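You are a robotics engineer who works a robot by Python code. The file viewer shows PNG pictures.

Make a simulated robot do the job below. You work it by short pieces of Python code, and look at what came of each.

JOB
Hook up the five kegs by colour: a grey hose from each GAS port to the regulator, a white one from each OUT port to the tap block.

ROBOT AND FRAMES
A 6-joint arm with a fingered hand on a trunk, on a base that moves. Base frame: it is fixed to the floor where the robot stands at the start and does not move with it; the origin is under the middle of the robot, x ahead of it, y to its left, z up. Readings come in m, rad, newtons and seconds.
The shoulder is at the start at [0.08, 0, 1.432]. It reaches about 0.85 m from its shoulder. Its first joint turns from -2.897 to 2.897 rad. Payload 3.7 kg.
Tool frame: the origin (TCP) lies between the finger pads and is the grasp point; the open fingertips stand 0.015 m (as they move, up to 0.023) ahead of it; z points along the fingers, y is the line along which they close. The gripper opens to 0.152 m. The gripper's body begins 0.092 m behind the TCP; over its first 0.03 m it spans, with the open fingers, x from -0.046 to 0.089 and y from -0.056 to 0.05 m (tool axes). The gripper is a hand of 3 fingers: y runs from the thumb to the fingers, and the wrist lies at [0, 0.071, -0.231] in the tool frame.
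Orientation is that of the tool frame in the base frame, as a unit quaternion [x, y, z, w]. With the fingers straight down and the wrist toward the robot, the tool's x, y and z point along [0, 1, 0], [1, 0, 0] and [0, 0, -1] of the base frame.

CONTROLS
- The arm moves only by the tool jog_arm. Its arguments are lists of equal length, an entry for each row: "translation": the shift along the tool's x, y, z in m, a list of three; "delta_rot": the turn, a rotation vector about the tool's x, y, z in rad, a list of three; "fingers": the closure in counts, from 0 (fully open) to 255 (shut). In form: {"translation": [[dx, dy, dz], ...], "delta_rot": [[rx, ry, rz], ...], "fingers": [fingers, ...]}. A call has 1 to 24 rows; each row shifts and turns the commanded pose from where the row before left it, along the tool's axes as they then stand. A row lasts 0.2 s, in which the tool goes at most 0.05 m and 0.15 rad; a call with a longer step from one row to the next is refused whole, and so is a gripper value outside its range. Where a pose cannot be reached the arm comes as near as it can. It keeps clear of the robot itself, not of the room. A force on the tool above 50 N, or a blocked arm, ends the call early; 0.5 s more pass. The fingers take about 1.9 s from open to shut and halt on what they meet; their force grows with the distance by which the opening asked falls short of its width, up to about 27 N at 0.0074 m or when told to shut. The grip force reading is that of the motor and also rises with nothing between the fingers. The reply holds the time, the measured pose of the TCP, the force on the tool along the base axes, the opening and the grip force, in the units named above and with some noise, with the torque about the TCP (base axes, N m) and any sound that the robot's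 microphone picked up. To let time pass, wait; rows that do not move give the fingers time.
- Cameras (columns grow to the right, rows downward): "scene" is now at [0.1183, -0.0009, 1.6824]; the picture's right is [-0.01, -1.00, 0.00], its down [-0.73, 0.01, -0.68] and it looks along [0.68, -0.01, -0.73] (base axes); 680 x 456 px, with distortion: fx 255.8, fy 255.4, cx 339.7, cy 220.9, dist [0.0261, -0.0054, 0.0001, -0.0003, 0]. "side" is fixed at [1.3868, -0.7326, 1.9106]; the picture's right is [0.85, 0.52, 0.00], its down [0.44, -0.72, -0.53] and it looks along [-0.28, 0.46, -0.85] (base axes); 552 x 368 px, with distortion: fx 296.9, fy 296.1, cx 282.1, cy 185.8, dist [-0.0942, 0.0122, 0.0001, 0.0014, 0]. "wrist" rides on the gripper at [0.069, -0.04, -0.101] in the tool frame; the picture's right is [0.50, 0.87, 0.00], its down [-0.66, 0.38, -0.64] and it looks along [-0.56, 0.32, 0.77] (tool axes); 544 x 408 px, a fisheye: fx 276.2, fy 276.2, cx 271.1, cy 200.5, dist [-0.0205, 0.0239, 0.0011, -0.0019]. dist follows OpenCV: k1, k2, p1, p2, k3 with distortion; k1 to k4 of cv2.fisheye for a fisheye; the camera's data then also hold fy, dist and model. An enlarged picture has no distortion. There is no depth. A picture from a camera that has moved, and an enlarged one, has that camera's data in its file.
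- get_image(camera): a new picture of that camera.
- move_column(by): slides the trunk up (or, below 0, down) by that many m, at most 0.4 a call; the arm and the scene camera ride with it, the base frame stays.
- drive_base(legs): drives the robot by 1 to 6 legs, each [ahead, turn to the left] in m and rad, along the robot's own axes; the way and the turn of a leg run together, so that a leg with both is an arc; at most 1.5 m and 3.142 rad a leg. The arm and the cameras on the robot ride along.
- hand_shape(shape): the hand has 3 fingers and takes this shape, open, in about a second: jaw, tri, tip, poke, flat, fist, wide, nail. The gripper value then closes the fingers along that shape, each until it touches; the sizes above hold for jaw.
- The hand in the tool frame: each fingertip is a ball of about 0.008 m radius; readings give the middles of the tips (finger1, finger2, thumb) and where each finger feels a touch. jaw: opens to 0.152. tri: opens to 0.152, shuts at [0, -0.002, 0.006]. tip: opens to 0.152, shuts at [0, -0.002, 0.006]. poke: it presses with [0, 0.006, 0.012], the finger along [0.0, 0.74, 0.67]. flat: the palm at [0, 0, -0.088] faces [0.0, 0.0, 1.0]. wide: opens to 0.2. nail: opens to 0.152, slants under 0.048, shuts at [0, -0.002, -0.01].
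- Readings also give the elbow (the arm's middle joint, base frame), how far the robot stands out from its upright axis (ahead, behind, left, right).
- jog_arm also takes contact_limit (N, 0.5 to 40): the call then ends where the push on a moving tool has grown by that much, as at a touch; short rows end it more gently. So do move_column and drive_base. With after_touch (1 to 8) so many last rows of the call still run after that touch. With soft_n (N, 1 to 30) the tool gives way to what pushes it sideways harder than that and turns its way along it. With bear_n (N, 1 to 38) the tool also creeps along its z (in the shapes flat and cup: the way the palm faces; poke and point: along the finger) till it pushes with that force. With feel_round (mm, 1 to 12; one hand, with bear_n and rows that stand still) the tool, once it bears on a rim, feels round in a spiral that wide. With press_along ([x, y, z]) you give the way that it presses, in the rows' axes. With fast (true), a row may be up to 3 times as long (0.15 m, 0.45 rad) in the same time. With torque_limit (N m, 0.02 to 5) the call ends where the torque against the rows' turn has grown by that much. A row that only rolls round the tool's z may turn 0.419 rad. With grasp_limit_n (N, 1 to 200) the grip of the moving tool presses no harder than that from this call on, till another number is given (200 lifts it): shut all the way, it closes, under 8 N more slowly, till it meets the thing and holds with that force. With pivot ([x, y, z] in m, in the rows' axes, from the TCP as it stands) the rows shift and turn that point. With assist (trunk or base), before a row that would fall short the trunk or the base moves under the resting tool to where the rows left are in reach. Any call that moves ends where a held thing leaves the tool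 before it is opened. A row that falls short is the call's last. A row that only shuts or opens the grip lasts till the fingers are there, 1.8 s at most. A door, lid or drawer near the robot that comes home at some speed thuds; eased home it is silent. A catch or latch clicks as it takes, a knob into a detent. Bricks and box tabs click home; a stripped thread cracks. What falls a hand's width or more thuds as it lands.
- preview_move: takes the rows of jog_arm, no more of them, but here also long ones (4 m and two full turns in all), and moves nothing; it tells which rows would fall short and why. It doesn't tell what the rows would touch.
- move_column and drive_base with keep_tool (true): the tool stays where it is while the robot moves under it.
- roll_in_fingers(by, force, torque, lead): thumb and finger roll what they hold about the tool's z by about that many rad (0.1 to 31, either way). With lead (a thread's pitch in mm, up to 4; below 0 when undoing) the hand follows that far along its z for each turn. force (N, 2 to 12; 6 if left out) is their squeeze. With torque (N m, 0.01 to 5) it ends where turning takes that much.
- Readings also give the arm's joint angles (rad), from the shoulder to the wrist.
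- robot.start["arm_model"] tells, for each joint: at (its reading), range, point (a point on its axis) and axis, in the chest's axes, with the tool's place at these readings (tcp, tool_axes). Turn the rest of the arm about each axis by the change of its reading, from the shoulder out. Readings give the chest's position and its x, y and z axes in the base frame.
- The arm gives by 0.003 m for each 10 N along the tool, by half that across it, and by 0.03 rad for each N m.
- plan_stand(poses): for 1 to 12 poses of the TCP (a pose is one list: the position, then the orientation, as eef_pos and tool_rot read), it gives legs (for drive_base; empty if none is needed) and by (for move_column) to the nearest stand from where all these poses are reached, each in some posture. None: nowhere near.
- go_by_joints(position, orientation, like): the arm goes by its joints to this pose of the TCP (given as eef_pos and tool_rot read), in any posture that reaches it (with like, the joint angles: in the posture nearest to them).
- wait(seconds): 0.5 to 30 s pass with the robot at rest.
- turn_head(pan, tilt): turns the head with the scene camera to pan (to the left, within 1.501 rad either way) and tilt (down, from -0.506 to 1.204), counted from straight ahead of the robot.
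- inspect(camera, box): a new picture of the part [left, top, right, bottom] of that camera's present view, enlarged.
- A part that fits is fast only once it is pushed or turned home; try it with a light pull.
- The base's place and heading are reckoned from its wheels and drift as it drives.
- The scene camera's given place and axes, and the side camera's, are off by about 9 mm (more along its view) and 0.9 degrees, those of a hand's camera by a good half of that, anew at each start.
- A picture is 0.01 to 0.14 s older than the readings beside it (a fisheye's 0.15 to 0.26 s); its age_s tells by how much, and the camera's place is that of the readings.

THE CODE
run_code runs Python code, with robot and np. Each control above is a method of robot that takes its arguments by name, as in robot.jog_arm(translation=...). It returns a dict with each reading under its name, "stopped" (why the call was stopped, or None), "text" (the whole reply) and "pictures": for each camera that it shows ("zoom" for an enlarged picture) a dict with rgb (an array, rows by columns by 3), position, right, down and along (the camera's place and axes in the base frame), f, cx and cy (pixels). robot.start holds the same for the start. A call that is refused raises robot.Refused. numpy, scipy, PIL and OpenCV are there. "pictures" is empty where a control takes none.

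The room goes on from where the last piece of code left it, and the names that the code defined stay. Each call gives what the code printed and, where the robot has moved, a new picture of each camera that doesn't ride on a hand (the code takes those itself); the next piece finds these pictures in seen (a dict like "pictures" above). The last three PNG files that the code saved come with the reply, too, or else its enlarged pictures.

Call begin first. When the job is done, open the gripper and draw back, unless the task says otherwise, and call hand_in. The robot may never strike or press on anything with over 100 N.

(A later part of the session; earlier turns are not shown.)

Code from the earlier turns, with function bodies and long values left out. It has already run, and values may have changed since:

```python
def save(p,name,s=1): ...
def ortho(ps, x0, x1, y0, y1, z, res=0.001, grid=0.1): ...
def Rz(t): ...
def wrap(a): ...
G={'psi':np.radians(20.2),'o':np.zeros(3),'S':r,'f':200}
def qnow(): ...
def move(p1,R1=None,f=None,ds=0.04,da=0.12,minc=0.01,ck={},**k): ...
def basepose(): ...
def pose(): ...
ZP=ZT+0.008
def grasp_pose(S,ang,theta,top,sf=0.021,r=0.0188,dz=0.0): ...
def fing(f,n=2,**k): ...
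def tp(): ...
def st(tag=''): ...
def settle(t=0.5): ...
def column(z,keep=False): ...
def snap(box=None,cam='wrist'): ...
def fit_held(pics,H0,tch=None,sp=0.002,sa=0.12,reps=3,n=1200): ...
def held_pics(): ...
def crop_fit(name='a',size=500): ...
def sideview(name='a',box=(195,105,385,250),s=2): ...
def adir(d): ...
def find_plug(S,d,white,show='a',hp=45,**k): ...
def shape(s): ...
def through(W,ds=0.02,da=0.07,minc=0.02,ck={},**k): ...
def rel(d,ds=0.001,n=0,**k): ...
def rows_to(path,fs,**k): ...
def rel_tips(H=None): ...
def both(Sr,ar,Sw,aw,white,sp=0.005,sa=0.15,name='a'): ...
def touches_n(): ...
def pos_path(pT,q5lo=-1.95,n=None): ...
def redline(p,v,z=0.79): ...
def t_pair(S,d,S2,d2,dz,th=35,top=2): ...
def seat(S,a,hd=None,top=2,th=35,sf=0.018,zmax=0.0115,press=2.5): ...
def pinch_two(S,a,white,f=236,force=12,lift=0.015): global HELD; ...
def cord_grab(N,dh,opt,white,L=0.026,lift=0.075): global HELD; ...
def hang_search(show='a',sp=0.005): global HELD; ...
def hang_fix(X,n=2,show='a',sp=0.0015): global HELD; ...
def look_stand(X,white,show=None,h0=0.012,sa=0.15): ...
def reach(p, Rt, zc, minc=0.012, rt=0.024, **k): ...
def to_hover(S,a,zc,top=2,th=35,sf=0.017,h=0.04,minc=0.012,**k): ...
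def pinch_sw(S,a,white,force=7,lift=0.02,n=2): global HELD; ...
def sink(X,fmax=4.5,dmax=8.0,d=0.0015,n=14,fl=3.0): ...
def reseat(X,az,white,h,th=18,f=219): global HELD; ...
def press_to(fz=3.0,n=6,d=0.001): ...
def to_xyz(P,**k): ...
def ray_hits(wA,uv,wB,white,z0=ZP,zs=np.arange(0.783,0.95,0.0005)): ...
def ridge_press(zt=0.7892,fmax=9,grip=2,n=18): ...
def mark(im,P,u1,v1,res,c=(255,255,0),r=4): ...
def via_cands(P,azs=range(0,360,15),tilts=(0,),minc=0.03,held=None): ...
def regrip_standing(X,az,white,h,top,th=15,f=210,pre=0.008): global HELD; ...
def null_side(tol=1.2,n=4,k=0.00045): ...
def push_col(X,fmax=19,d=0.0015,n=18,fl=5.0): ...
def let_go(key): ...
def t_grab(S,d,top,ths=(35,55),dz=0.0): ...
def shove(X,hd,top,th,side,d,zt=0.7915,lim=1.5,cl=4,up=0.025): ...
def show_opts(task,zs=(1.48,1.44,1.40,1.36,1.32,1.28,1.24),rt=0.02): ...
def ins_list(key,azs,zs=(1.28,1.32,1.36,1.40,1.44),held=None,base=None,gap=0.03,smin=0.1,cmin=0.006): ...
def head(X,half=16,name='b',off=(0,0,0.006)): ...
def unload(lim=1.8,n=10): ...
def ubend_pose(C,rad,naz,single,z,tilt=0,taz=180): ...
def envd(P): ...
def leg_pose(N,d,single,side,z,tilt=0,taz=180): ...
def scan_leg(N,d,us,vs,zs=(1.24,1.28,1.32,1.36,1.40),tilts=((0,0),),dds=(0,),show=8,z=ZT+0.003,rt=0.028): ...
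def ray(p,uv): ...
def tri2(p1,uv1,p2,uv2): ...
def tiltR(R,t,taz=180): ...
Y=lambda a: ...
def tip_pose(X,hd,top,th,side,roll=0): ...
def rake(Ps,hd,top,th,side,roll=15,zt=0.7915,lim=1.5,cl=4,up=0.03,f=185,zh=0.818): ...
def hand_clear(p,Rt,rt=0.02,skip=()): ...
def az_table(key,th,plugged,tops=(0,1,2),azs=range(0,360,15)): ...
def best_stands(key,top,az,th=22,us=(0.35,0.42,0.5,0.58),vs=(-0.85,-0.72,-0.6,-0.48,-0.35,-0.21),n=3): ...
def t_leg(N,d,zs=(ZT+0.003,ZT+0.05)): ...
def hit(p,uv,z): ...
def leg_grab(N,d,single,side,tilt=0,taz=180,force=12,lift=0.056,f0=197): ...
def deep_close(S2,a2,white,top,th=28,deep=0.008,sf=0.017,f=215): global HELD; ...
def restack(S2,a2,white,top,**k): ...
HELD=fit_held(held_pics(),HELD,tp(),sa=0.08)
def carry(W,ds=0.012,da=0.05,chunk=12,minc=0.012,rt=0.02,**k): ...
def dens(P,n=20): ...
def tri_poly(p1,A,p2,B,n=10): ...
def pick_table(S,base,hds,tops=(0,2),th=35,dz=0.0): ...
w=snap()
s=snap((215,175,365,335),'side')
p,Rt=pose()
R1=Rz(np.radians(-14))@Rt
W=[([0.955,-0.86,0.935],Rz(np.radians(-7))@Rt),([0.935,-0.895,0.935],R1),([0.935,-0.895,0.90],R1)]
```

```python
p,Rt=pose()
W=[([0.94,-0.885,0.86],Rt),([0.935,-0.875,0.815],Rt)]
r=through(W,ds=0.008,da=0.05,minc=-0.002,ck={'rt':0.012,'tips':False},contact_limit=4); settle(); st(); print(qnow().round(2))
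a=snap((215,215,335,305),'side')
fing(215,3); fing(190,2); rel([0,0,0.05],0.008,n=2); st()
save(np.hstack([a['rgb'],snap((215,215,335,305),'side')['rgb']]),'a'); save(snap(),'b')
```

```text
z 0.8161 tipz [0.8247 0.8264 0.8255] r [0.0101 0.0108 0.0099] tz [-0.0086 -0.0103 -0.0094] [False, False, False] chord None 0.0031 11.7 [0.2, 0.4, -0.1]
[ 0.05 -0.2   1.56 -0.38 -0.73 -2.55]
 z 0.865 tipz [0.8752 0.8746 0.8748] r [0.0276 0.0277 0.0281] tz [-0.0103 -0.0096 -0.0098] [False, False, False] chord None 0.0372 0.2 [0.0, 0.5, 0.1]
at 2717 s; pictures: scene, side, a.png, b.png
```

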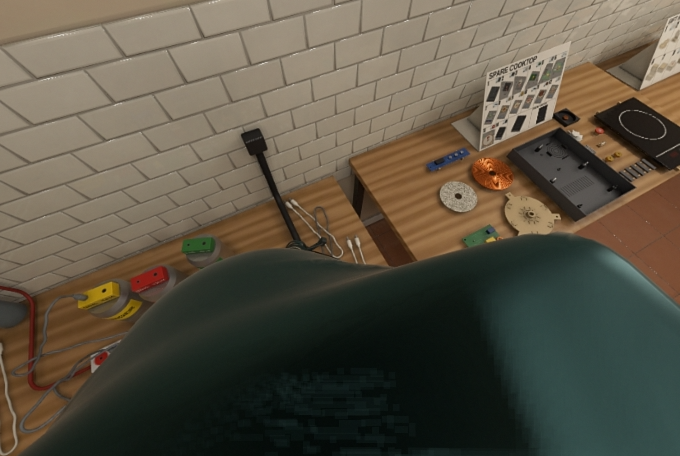

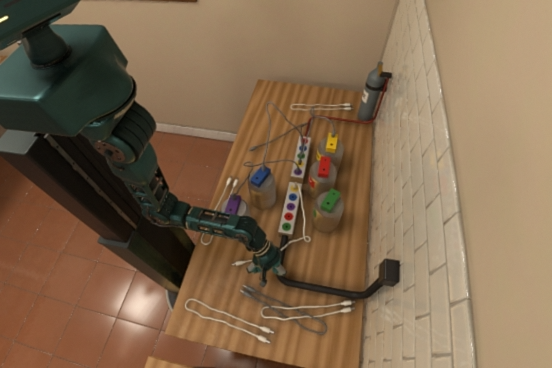

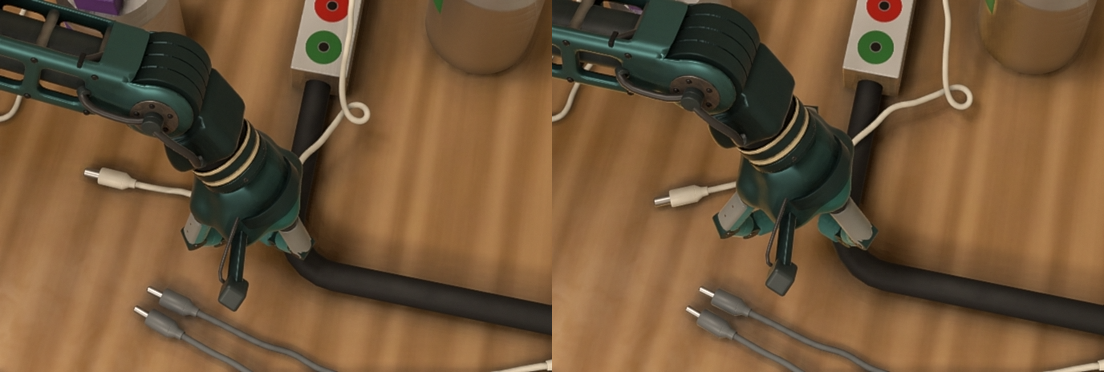

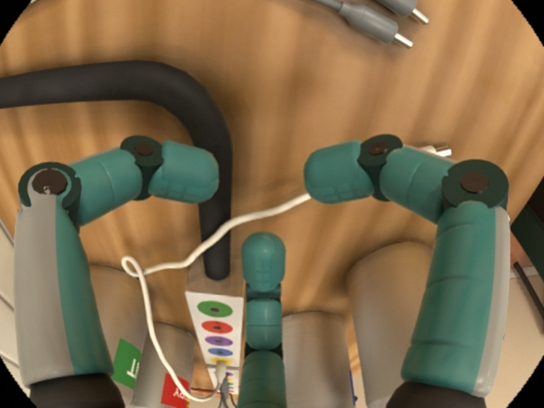

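```python
p,Rt=pose(); move(p+[0.02,0,0.06],Rt,minc=0.005); shape('tri'); fing(120,2,grasp_limit_n=200)
w=snap(); save(ortho([w],0.72,1.05,-1.05,-0.75,ZP,0.0004,0.05),'a'); sideview('b',(215,215,335,305),1)
```

```text
at 2721 s; pictures: scene, side, a.png, b.png
```

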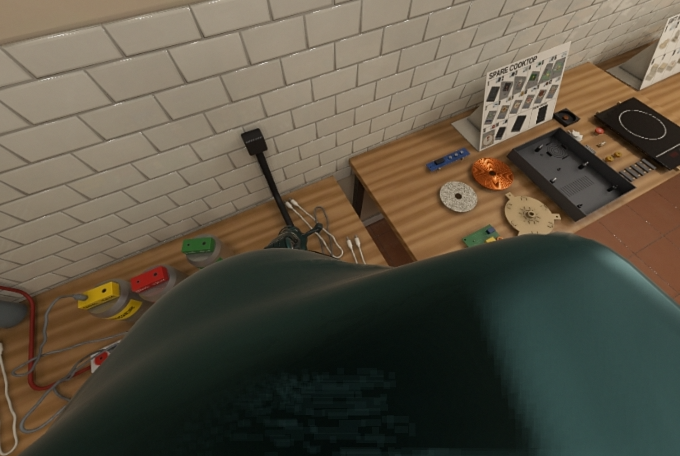

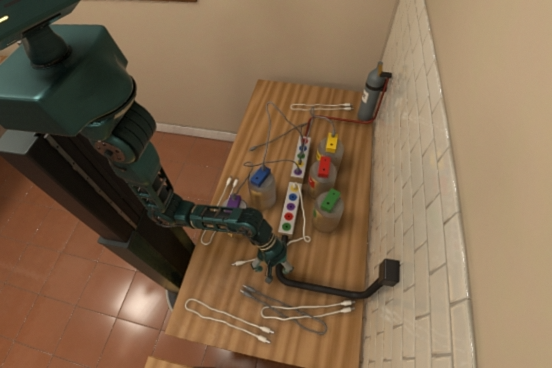

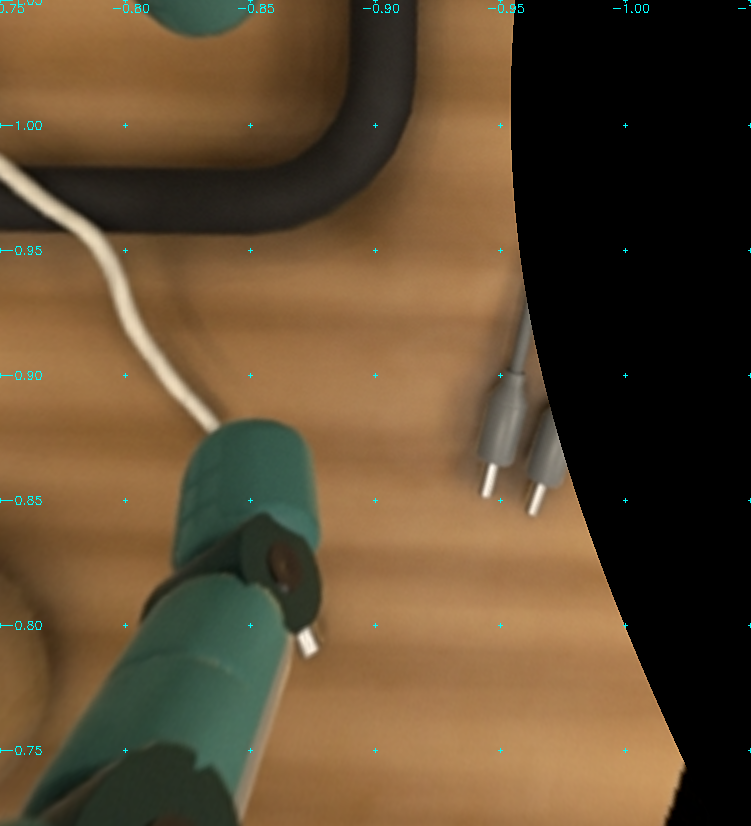

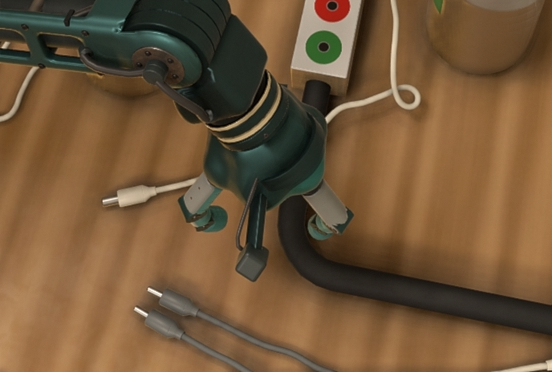

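```python
b=basepose()
for S in [(0.864,-0.948),(0.862,-0.925),(0.856,-0.967),(0.856,-0.99),(0.802,-0.868)]:
    for th,dz in ((35,0.0156),(28,0.0076)) if S[0]>0.81 else ((35,0),(38,0)):
        print(S,th,end=' '); pick_table(S,b,range(160,221,10),tops=(0,),th=th,dz=dz)
```

```text
(0.864, -0.948) 35 top 0 160:0.11@1.40 170:0.16@1.40 180:0.20@1.40 190:0.23@1.40 200:0.21@1.40 210:0.23@1.44 220:0.17@1.44
(0.864, -0.948) 28 top 0 160:- 170:0.07@1.36 180:0.10@1.36 190:0.05@1.36 200:0.06@1.40 210:0.07@1.40 220:-
(0.862, -0.925) 35 top 0 160:0.09@1.40 170:0.12@1.40 180:0.15@1.40 190:0.19@1.40 200:0.23@1.40 210:0.26@1.44 220:0.20@1.44
(0.862, -0.925) 28 top 0 160:- 170:- 180:- 190:- 200:0.05@1.40 210:0.10@1.40 220:0.04@1.40
(0.856, -0.967) 35 top 0 160:0.13@1.40 170:0.19@1.40 180:0.22@1.40 190:0.24@1.40 200:0.26@1.44 210:0.20@1.44 220:0.21@1.48
(0.856, -0.967) 28 top 0 160:- 170:0.09@1.36 180:0.12@1.36 190:0.15@1.36 200:0.21@1.40 210:0.15@1.40 220:0.11@1.44
(0.856, -0.99) 35 top 0 160:0.05@1.36 170:0.17@1.40 180:0.26@1.40 190:0.21@1.40 200:0.23@1.44 210:0.16@1.44 220:0.19@1.48
(0.856, -0.99) 28 top 0 160:- 170:0.08@1.36 180:0.16@1.36 190:0.16@1.36 200:0.18@1.40 210:0.12@1.40 220:0.15@1.44
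(0.802, -0.868) 35 top 0 160:0.14@1.44 170:0.17@1.44 180:0.20@1.44 190:0.22@1.44 200:0.25@1.44 210:0.29@1.44 220:0.17@1.48
(0.802, -0.868) 38 top 0 160:0.13@1.44 170:0.16@1.44 180:0.19@1.44 190:0.23@1.44 200:0.26@1.44 210:0.30@1.44 220:0.29@1.48
at 2721 s; pictures: none, as the robot has not moved
```

```python
G['top']=0
Sw=np.array([0.864,-0.948,ZP]); Sr=np.array([0.856,-0.967,ZP]); aw=ar=adir(168)
fing(203)
p,Rt=grasp_pose((Sw+Sr)/2,np.radians(185),np.radians(38),0,sf=0.025)
reach(p+[0,0,0.05],Rt,1.41); fing(170); settle(); print(qnow().round(2))
Sr,ar,Sw,aw=both(Sr,ar,Sw,aw,False); save(snap(),'b')
```

```text
posture [[0.13, 0.29, 1.13, -0.69, -1.75, -2.58]]
[ 0.13  0.3   1.12 -0.69 -1.75 -2.58]
target [ 0.8573 -0.9667  0.7884] 164.2 0.435 twin [ 0.8652 -0.9476  0.7886] 166.4 0.661
at 2729 s; pictures: scene, side, a.png, b.png
```

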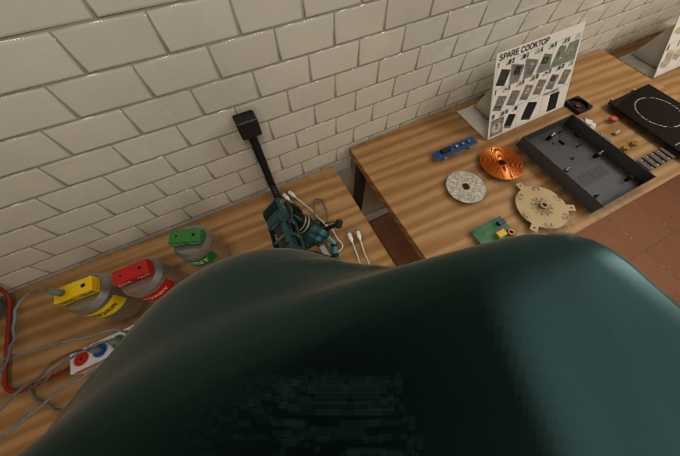

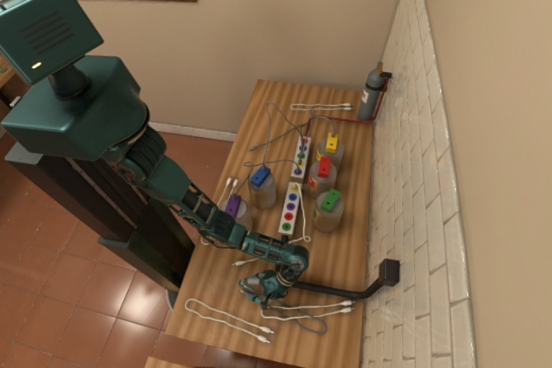

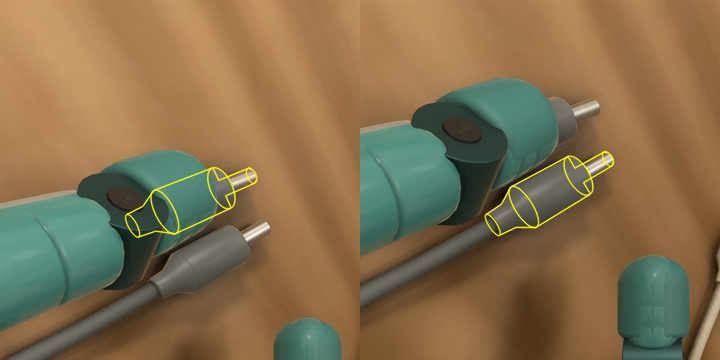

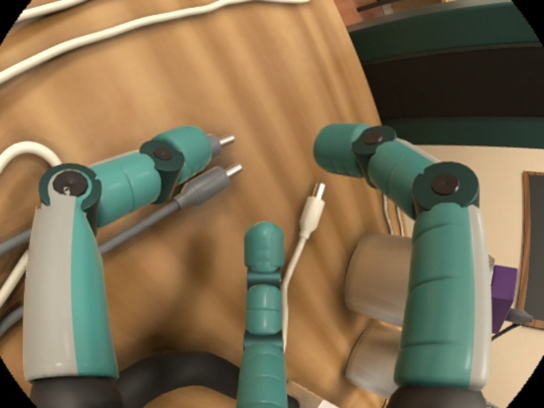

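```python
ok=rake([(0.896,-0.966),(0.890,-1.004)],185,0,42,1,roll=22)
w=snap(); save(ortho([w],0.78,1.0,-1.08,-0.84,ZP,0.0004,0.05),'a')
```

```text
down z 0.8144 tipz [0.8307 0.81   0.7913] r [0.0288 0.0291 0.0292] tz [0.0057 0.0058 0.0058] [False, False, False] chord None 0.0421 0.1 [0.9, -0.2, 0.3]
pushed z 0.8143 tipz [0.8306 0.8099 0.7913] r [0.0288 0.0291 0.0292] tz [0.0057 0.0058 0.0058] [False, False, False] chord None 0.0421 0.0 [0.4, 1.1, 0.4]
at 2739 s; pictures: scene, side, a.png
```

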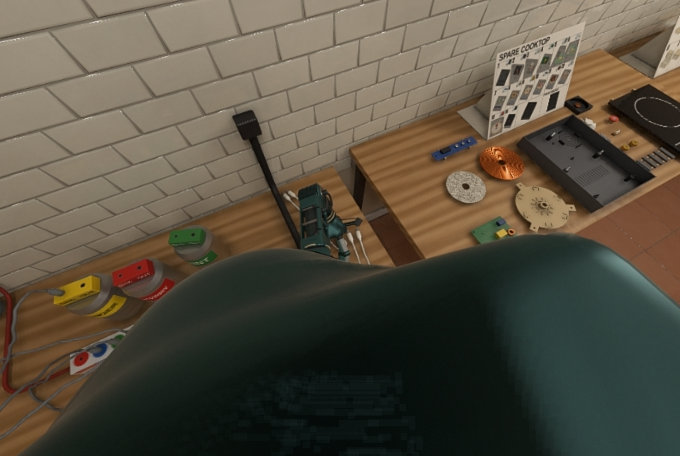

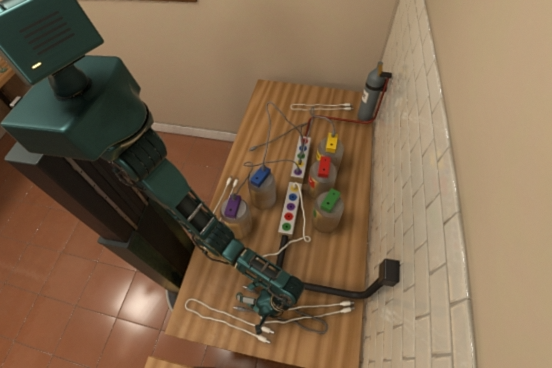

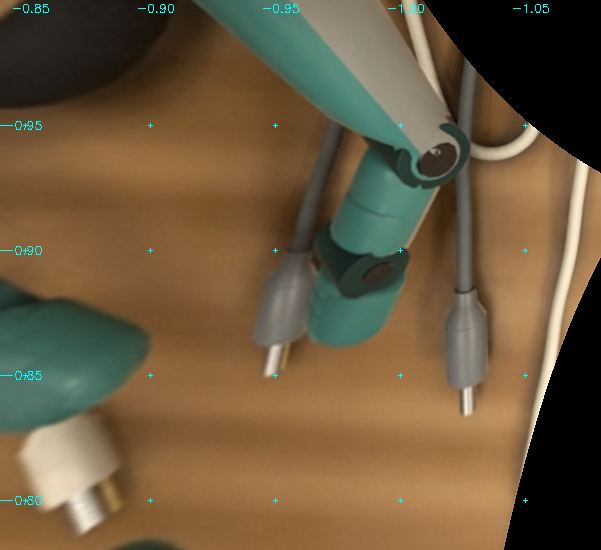

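```python
ok=rake([(0.850,-0.928),(0.850,-0.962)],190,0,42,1,roll=15)
w=snap(); save(ortho([w],0.76,0.98,-1.06,-0.82,ZP,0.0004,0.05),'a')
```

```text
down z 0.8127 tipz [0.8296 0.8048 0.792 ] r [0.0288 0.0291 0.029 ] tz [0.0057 0.0058 0.0061] [False, False, False] chord None 0.0424 0.0 [-0.3, 0.4, 0.5]
pushed z 0.812 tipz [0.8289 0.8041 0.7914] r [0.0288 0.0291 0.029 ] tz [0.0057 0.0058 0.0061] [False, False, False] chord None 0.0412 0.1 [0.2, -0.1, 1.1]
at 2750 s; pictures: scene, side, a.png
```

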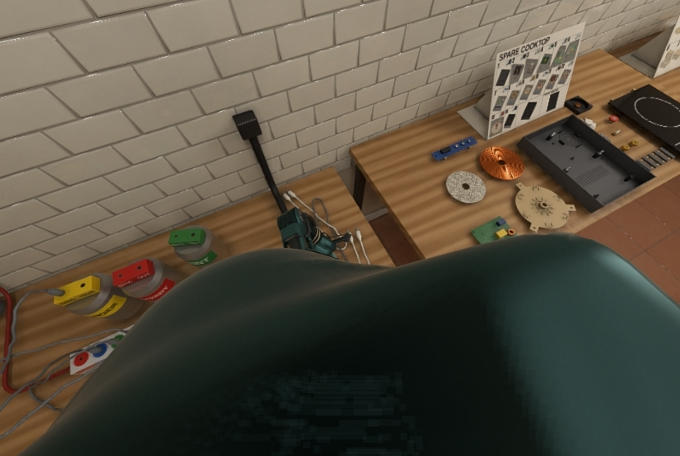

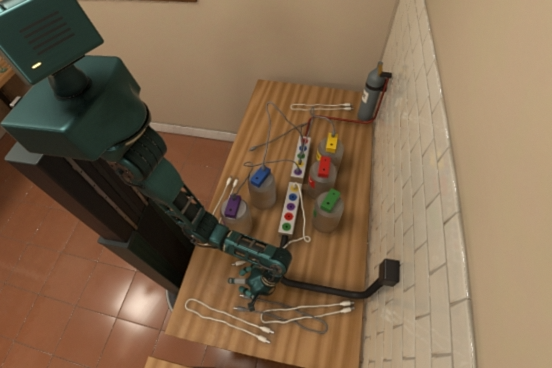

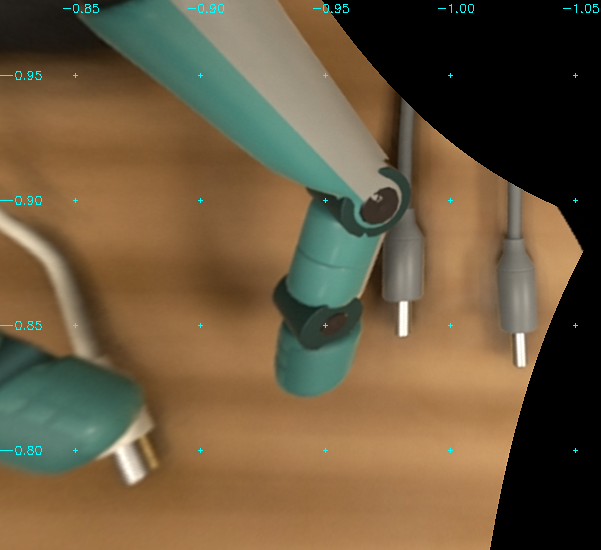

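```python
Sg=np.array([0.860,-0.981,ZP]); ag=adir(180)
show_opts(t_pair(Sg,180,[0.806,-0.920,ZP],203,0.0,35,0),zs=(1.46,1.44,1.42,1.41,1.40))
p,Rt=grasp_pose(Sg,np.radians(180),np.radians(35),0,sf=0.017); fing(203); move(p+[0,0,0.03],Rt,minc=-0.002,ck={'tips':False},ds=0.012); fing(170); settle()
Sg,ag,Sw,aw=both(Sg,ag,np.array([0.847,-1.027,ZP]),adir(181),False)
Sx,ax=find_plug([0.802,-0.868],203,True,show='b')
```

```text
0 1.41 0.02 (0.0095, 'table', 'f2m') [ 0.22  0.52  0.47 -0.69 -1.46 -2.35] [-0.14  0.09  1.17 -0.7  -1.64 -2.54]
0 1.4 0.13 (0.0095, 'table', 'f2m') [ 0.22  0.47  0.63 -0.69 -1.54 -2.41] [-0.14  0.08  1.23 -0.71 -1.68 -2.57]
target [ 0.8615 -0.981   0.7875] 179.4 0.666 twin [ 0.8495 -1.0276  0.7875] -177.0 0.63
plug [ 0.8024 -0.8693  0.788 ] -156.5 0.789
at 2754 s; pictures: scene, side, a.png, b.png
```

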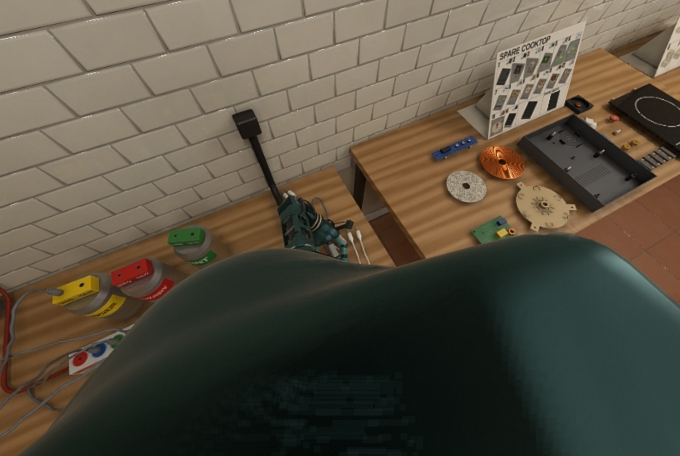

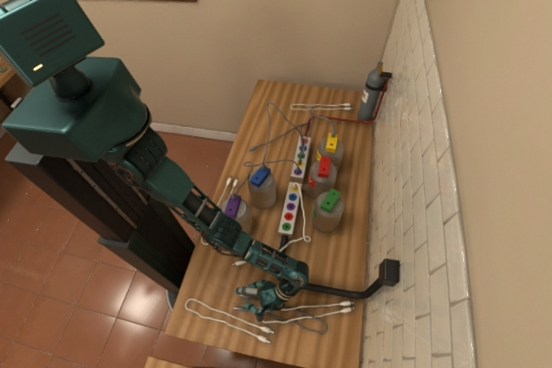

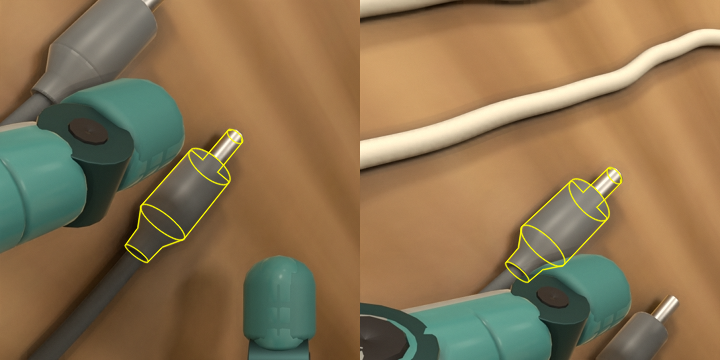

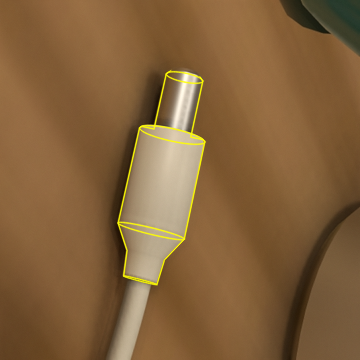

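```python
rel([0,0,0.022],0.008); column(1.39); settle()
def low_move(S,a,S2,hd2,top,force=6,h=0.004,over=0.0):
    # pinch a lying plug, carry it just above the table, let go
    p0,R0=pose(); rows_to([(p0-[0,0,0.001],R0)]*4,[255]*4,grasp_limit_n=force); G['f']=255; st('pinched')
    p0,R0=pose(); St=R0.T@(np.array(S)-p0); R1=Rz(wrap(np.radians(hd2)-np.arctan2(a[1],a[0])))@R0; p1=np.array([S2[0],S2[1],S[2]])-R1@St; up=np.array([0,0,h])
    r=through([(p0+up,R0),(p1+up,R1),(p1+[0,0,0.001],R1),(p1+[0,0,0.001],R1)],ds=0.008,da=0.05,minc=-1,ck={'tips':False}); st('there')
    fing(210,2); rel([0,0,0.025],0.005,n=1); fing(170); settle()
if seat(Sg,ag,top=0,sf=0.017):
    low_move(Sg,ag,(0.806,-0.922),203,0)
    w=snap(); save(ortho([w],0.74,0.98,-1.06,-0.80,ZP,0.0004,0.05),'a')
```

```text
208 z 0.8019 tipz [0.8158 0.79   0.7897] r [0.0214 0.0218 0.0221] tz [0.0063 0.0054 0.0057] [False, True, True] chord 40.6 0.0279 0.1 [0.2, 1.1, 0.7]
219 z 0.8015 tipz [0.8121 0.7918 0.7914] r [0.0163 0.0159 0.0169] tz [0.0048 0.005  0.0057] [False, True, True] chord 15.0 0.0183 0.7 [0.6, -0.7, 3.2]
pinched z 0.8004 tipz [0.808  0.7922 0.7915] r [0.0122 0.0153 0.0159] tz [0.0042 0.0045 0.0039] [False, True, True] chord 14.7 0.0187 4.6 [0.4, -1.3, 1.5]
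there z 0.8018 tipz [0.8065 0.7936 0.7921] r [0.0071 0.0135 0.0154] tz [0.002  0.0042 0.0053] [False, True, True] chord 13.2 0.0138 6.1 [0.5, 0.6, 0.2]
at 2773 s; pictures: scene, side, a.png
```

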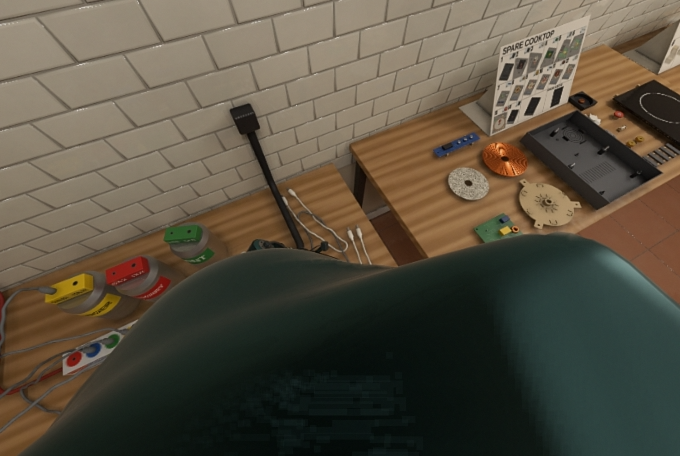

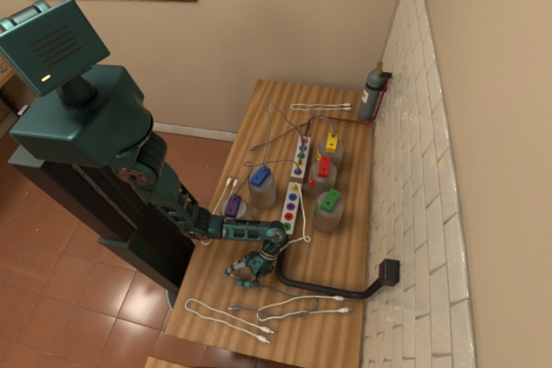

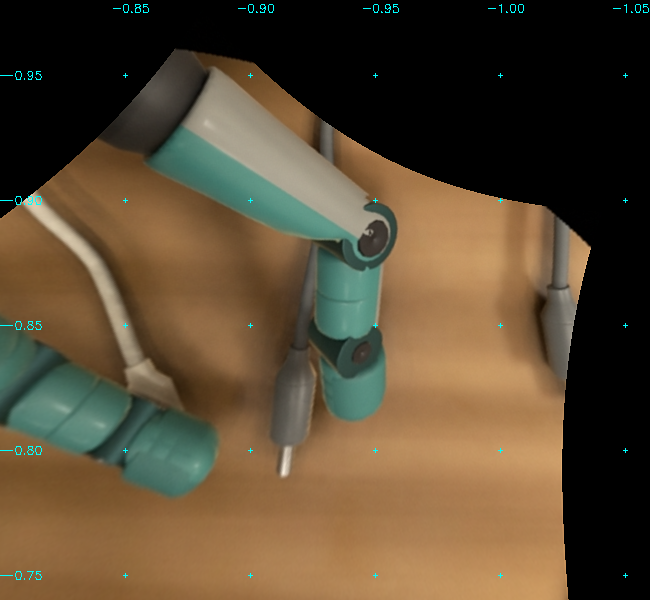

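```python
ok=rake([(0.840,-0.944),(0.838,-0.914)],190,0,40,1,roll=22)
p,Rt=grasp_pose(np.array([0.803,-0.91,ZP]),np.radians(195),np.radians(35),0,sf=0.017); move(p+[0,0,0.04],Rt,minc=-0.002,ck={'tips':False},ds=0.012); fing(150); settle()
w=snap(); save(ortho([w],0.74,0.98,-1.06,-0.80,ZP,0.0004,0.05),'a')
```

```text
down z 0.8162 tipz [0.8328 0.8122 0.7922] r [0.0287 0.0281 0.0294] tz [0.006  0.0068 0.0064] [False, False, False] chord None 0.0423 0.1 [-0.2, 0.5, -0.4]
pushed z 0.8156 tipz [0.8322 0.8115 0.7916] r [0.0287 0.0281 0.0294] tz [0.006  0.0068 0.0064] [False, False, False] chord None 0.0423 0.0 [-0.2, -0.3, 0.7]
at 2785 s; pictures: scene, side, a.png
```

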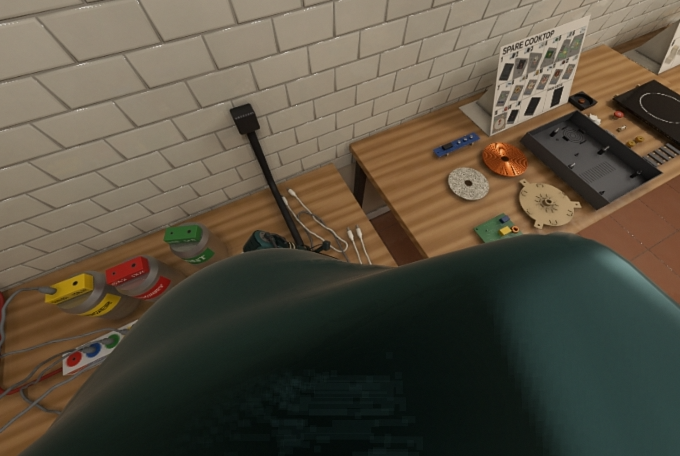

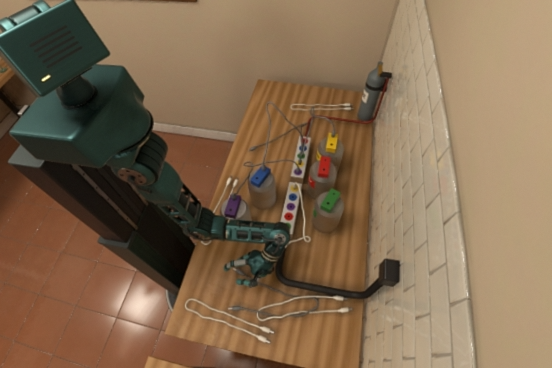

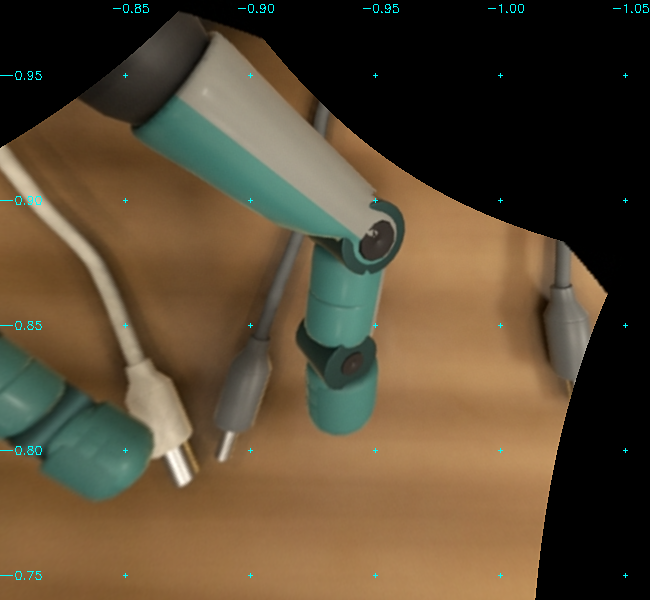

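```python
for S2,d2 in (([0.809,-0.892,ZP],162),([0.804,-0.912,ZP],172)):
  for th in (30,):
    p,Rt=grasp_pose(np.array([0.802,-0.869,ZP]),np.radians(203),np.radians(35),0); p2,R2=grasp_pose(np.array(S2),np.radians(d2),np.radians(35),0,dz=0.02); p3,R3=grasp_pose(np.array(S2),np.radians(d2),np.radians(th),0,dz=0.0076)
    print(d2,th); show_opts([(0,[(p,Rt),(p2,R2),(p3,R3)])],zs=(1.44,1.42,1.40,1.39,1.38))
```

```text
162 30
0 1.42 0.12 (0.0095, 'table', 'f2m') [-0.3   0.14  1.07 -0.63 -1.7  -2.39] [ 0.18  0.4   0.62 -0.5  -1.72 -2.16]
0 1.4 0.08 (0.0007, 'kegP', 'elbow') [-0.3   0.11  1.2  -0.64 -1.77 -2.44] [ 0.18  0.33  0.83 -0.51 -1.85 -2.23]
0 1.39 0.04 (-0.0029, 'kegP', 'elbow') [-0.3   0.09  1.25 -0.65 -1.81 -2.47] [ 0.18  0.31  0.91 -0.52 -1.9  -2.26]
172 30
0 1.44 -0.07 (0.0095, 'table', 'f2m') [-0.3   0.18  0.92 -0.63 -1.61 -2.32] [ 0.14  0.49  0.34 -0.57 -1.51 -2.15]
0 1.42 0.18 (0.0095, 'table', 'f2m') [-0.3   0.14  1.07 -0.63 -1.7  -2.39] [ 0.14  0.35  0.71 -0.58 -1.7  -2.27]
0 1.4 0.13 (0.0007, 'kegP', 'elbow') [-0.3   0.11  1.2  -0.64 -1.77 -2.44] [ 0.14  0.29  0.9  -0.59 -1.81 -2.35]
0 1.39 0.1 (-0.0029, 'kegP', 'elbow') [-0.3   0.09  1.25 -0.65 -1.81 -2.47] [ 0.14  0.27  0.97 -0.6  -1.85 -2.38]
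0 1.38 0.06 (-0.0057, 'kegP', 'elbow') [-0.3   0.08  1.31 -0.66 -1.84 -2.5 ] [ 0.14  0.25  1.04 -0.61 -1.89 -2.41]
at 2785 s; pictures: none, as the robot has not moved
```

```python
column(1.42); settle()
ok=rake([(0.838,-0.880),(0.832,-0.899)],185,0,40,1,roll=25)
p,Rt=grasp_pose(np.array([0.803,-0.88,ZP]),np.radians(195),np.radians(35),0,sf=0.017); move(p+[0,0,0.035],Rt,minc=-0.002,ck={'tips':False},ds=0.012); fing(150); settle()
Sx,ax=find_plug([0.802,-0.869],203,True,show='a'); Sg,ag=find_plug([0.806,-0.906],168,False,show='b',sp=0.006)
```

```text
down z 0.8137 tipz [0.8308 0.8103 0.7897] r [0.0293 0.0289 0.029 ] tz [0.0058 0.0061 0.0061] [False, False, False] chord None 0.0423 0.0 [0.6, -0.4, -0.5]
pushed z 0.8145 tipz [0.8315 0.8111 0.7899] r [0.0293 0.0289 0.0301] tz [0.0058 0.0061 0.0051] [False, False, False] chord None 0.043 0.0 [0.0, -0.5, 0.2]
plug [ 0.8017 -0.8673  0.7888] -157.2 0.838
plug [ 0.8082 -0.9109  0.7888] 167.2 0.546
at 2800 s; pictures: scene, side, a.png, b.png
```

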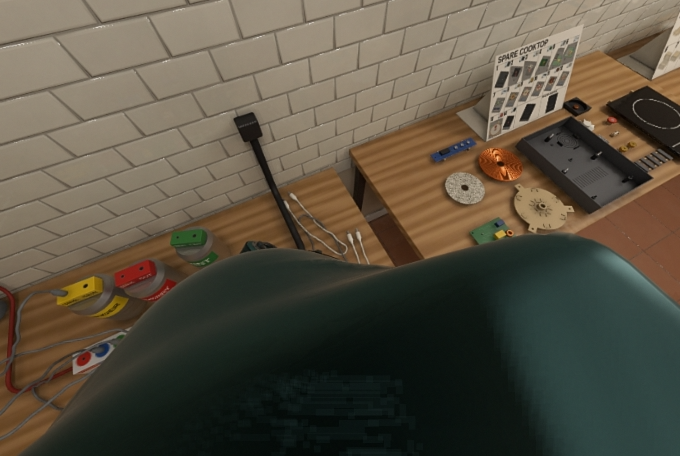

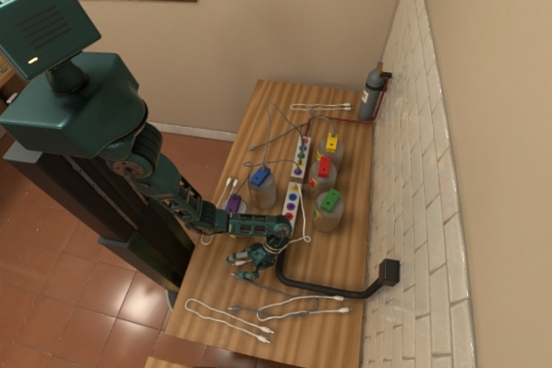

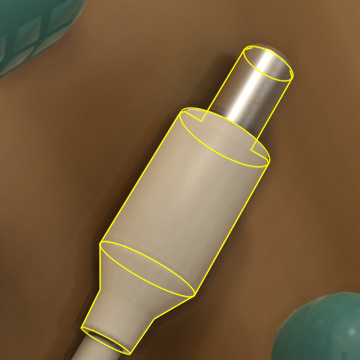

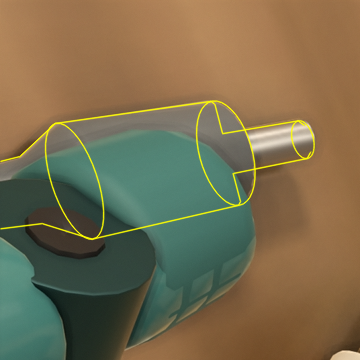

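```python
if seat(Sx,ax,top=0,sf=0.018):
    pinch_sw(Sx,ax,True,force=6,lift=0.021,n=1)
```

```text
208 z 0.8025 tipz [0.818  0.7896 0.7899] r [0.0228 0.0225 0.0225] tz [0.0056 0.0065 0.0065] [False, False, True] chord None 0.0272 0.0 [0.4, -0.1, 0.6]
219 z 0.8006 tipz [0.813  0.7898 0.7913] r [0.0184 0.0172 0.0174] tz [0.0047 0.0057 0.0046] [False, True, True] chord 20.1 0.0211 0.9 [0.6, -0.6, 3.1]
pinched z 0.7982 tipz [0.8047 0.7882 0.7895] r [0.0099 0.0165 0.0156] tz [0.0027 0.0055 0.0047] [False, True, True] chord 18.5 0.0203 6.5 [0.5, -1.0, 4.6]
lifted z 0.8189 tipz [0.8272 0.8099 0.8087] r [0.0133 0.0156 0.0166] tz [0.0046 0.0046 0.0057] [False, True, True] chord 14.7 0.0183 3.1 [-0.4, -0.4, -0.4]
held [ 2.4  0.5 20.6] [0.574 0.335 0.747] th 41.7 score 0.583 off []
tips (behind shoulder, left, up) mm [[4.6, -1.5, 18.9], [18.6, -14.3, 3.1], [18.4, 13.4, 1.9]]
at 2812 s; pictures: scene, side, a.png
```

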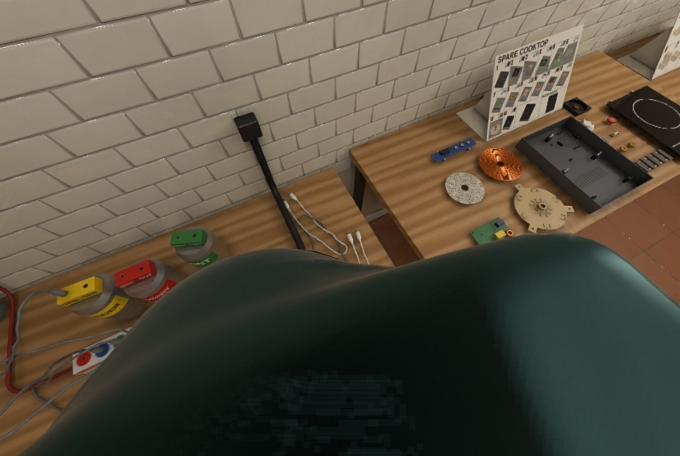

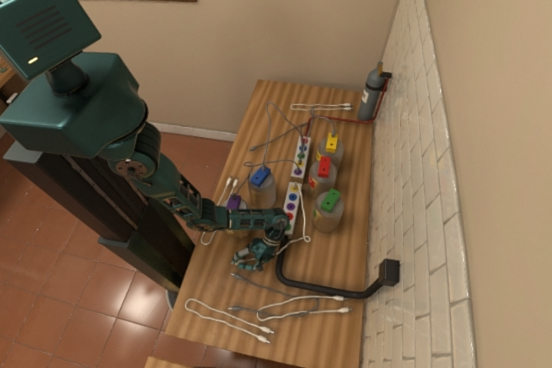

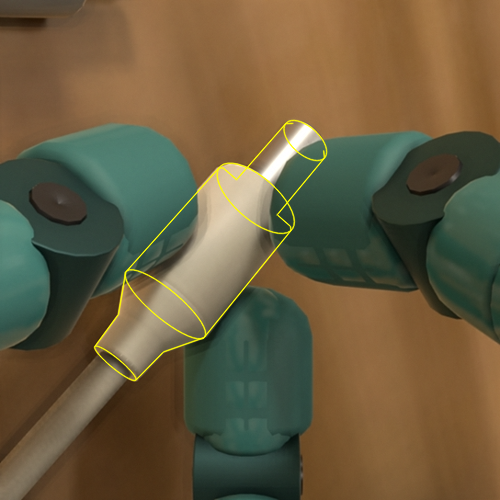

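```python
restack(Sg,ag,True,0,th=29,deep=0.008,sf=0.019)
if touches_n()>=2:
    H=fit_held(held_pics()[:1],HELD,tp(),sa=0.2); rel_tips(H); HELD=H; crop_fit('b')
```

```text
over twin z 0.8163 tipz [0.8232 0.8068 0.8068] r [0.0133 0.0145 0.0166] tz [0.0046 0.0062 0.0057] [False, True, True] chord 14.1 0.0173 3.1 [-0.3, 0.9, -0.9]
open z 0.8164 tipz [0.8251 0.8047 0.806 ] r [0.0159 0.0187 0.0208] tz [0.0048 0.0064 0.006 ] [False, False, False] chord None 0.0249 0.0 [0.1, 0.9, 0.1]
low z 0.8068 tipz [0.8184 0.7958 0.7954] r [0.0159 0.0187 0.0208] tz [0.0048 0.0064 0.006 ] [False, False, False] chord None 0.0244 0.1 [0.3, 0.6, -1.2]
10 N z 0.8068 tipz [0.8149 0.8003 0.7956] r [0.0123 0.0091 0.0182] tz [0.0055 0.0035 0.0069] [True, True, True] chord 13.7 0.0141 7.0 [0.3, 0.5, -0.7]
up z 0.8193 tipz [0.8273 0.8128 0.8072] r [0.0123 0.0091 0.0191] tz [0.0055 0.0035 0.0074] [True, True, True] chord 14.5 0.0139 6.9 [-0.2, 0.6, -1.0]
held [ 9.2 -6.9  9.9] [ 0.651 -0.094  0.753] th 41.2 score 0.563 off []
tips (behind shoulder, left, up) mm [[3.6, -7.3, 11.3], [17.2, -12.7, -1.2], [6.8, 6.4, -12.5]]
at 2821 s; pictures: scene, side, a.png, b.png
```

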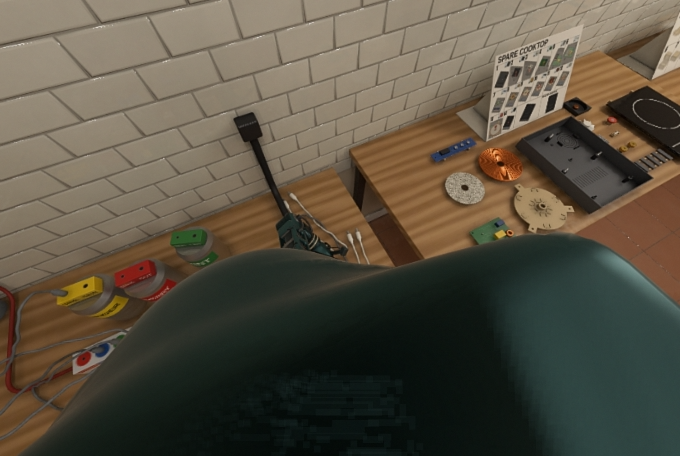

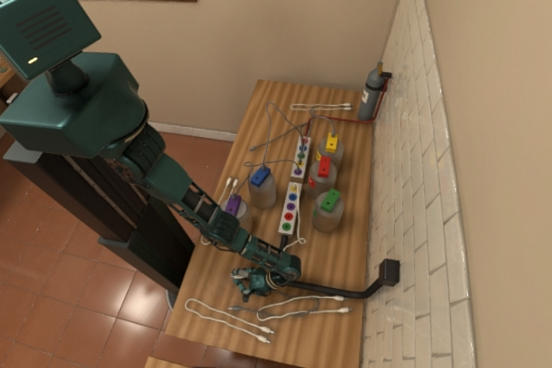

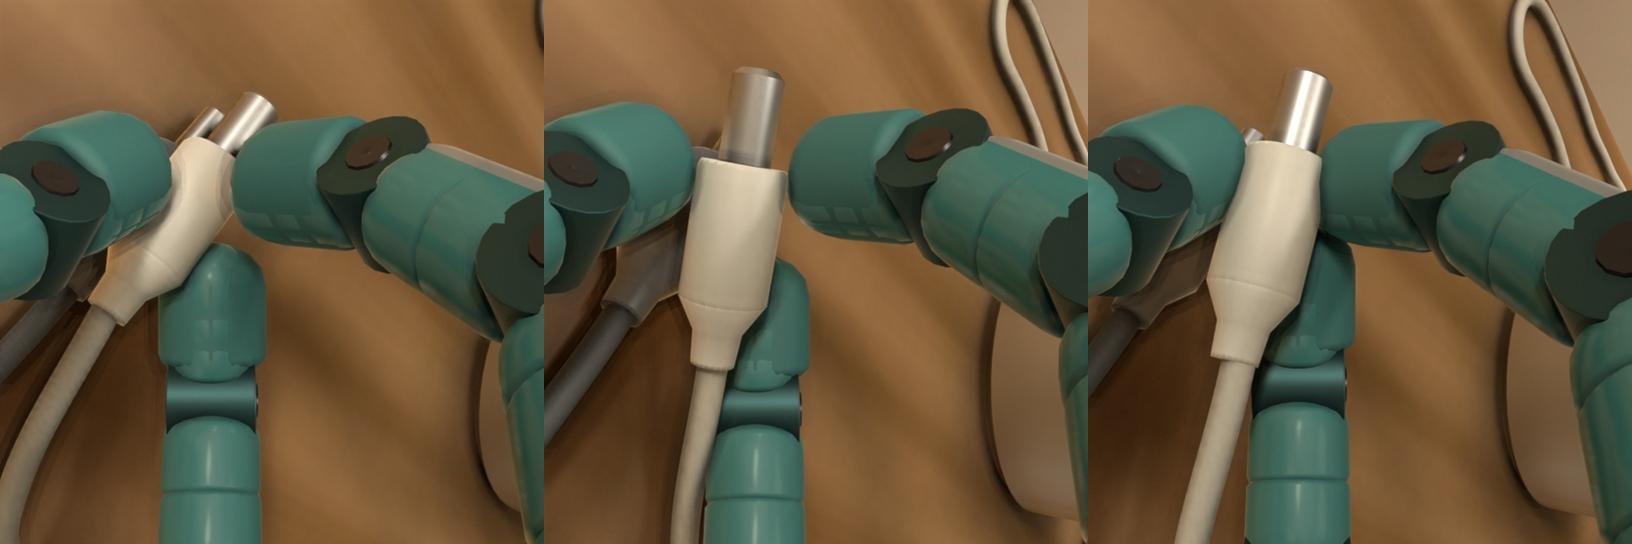

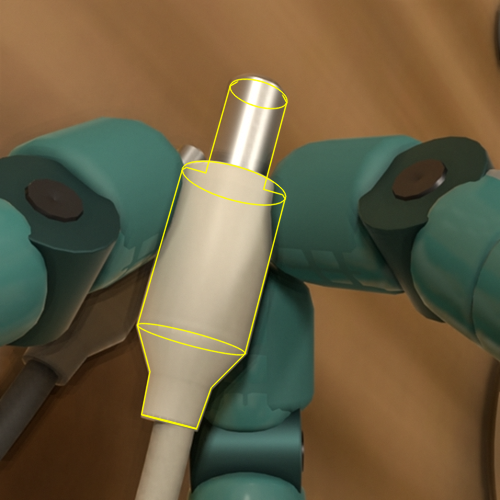

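```python
ims=[]
for F in (14,200):
    fing(255,4,grasp_limit_n=F); st('%d'%F); 
    if touches_n()<2: break
    H=fit_held(held_pics()[:1],HELD,tp(),sa=0.2); rel_tips(H); HELD=H; ims.append(snap([185,105,385,305])['rgb'])
settle(3.0); st('wait'); ims.append(snap([185,105,385,305])['rgb'])
if touches_n()>=2: H=fit_held(held_pics()[:1],HELD,tp(),sa=0.2); rel_tips(H); HELD=H
save(np.hstack(ims),'a')
```

```text
14 z 0.8191 tipz [0.8272 0.8142 0.8078] r [0.0123 0.007  0.0188] tz [0.0055 0.0038 0.0068] [True, True, True] chord 14.1 0.0143 9.9 [0.0, 0.2, -0.9]
held [ 9.5 -6.9  9.1] [ 0.658 -0.069  0.75 ] th 41.4 score 0.651 off []
tips (behind shoulder, left, up) mm [[2.8, -7.9, 10.6], [14.9, -12.5, -0.4], [7.0, 6.1, -12.2]]
200 z 0.8191 tipz [0.8261 0.8151 0.8078] r [0.0104 0.0064 0.0188] tz [0.0044 0.0021 0.0068] [True, True, True] chord 13.7 0.0142 19.0 [0.3, -0.4, -0.2]
held [ 9.5 -6.9  8.9] [ 0.62  -0.04   0.784] th 38.4 score 0.652 off []
tips (behind shoulder, left, up) mm [[4.4, -8.2, 9.2], [15.1, -12.0, -0.4], [6.9, 6.0, -12.2]]
wait z 0.8191 tipz [0.8261 0.8151 0.8076] r [0.0104 0.0064 0.0183] tz [0.0044 0.0021 0.006 ] [True, True, True] chord 13.9 0.0145 18.5 [0.1, -0.2, -0.8]
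held [ 9.5 -6.8  8.8] [ 0.624 -0.044  0.78 ] th 38.8 score 0.647 off []
tips (behind shoulder, left, up) mm [[4.3, -8.1, 9.1], [15.1, -11.9, -0.4], [8.1, 5.5, -12.3]]
at 2826 s; pictures: scene, side, a.png
```

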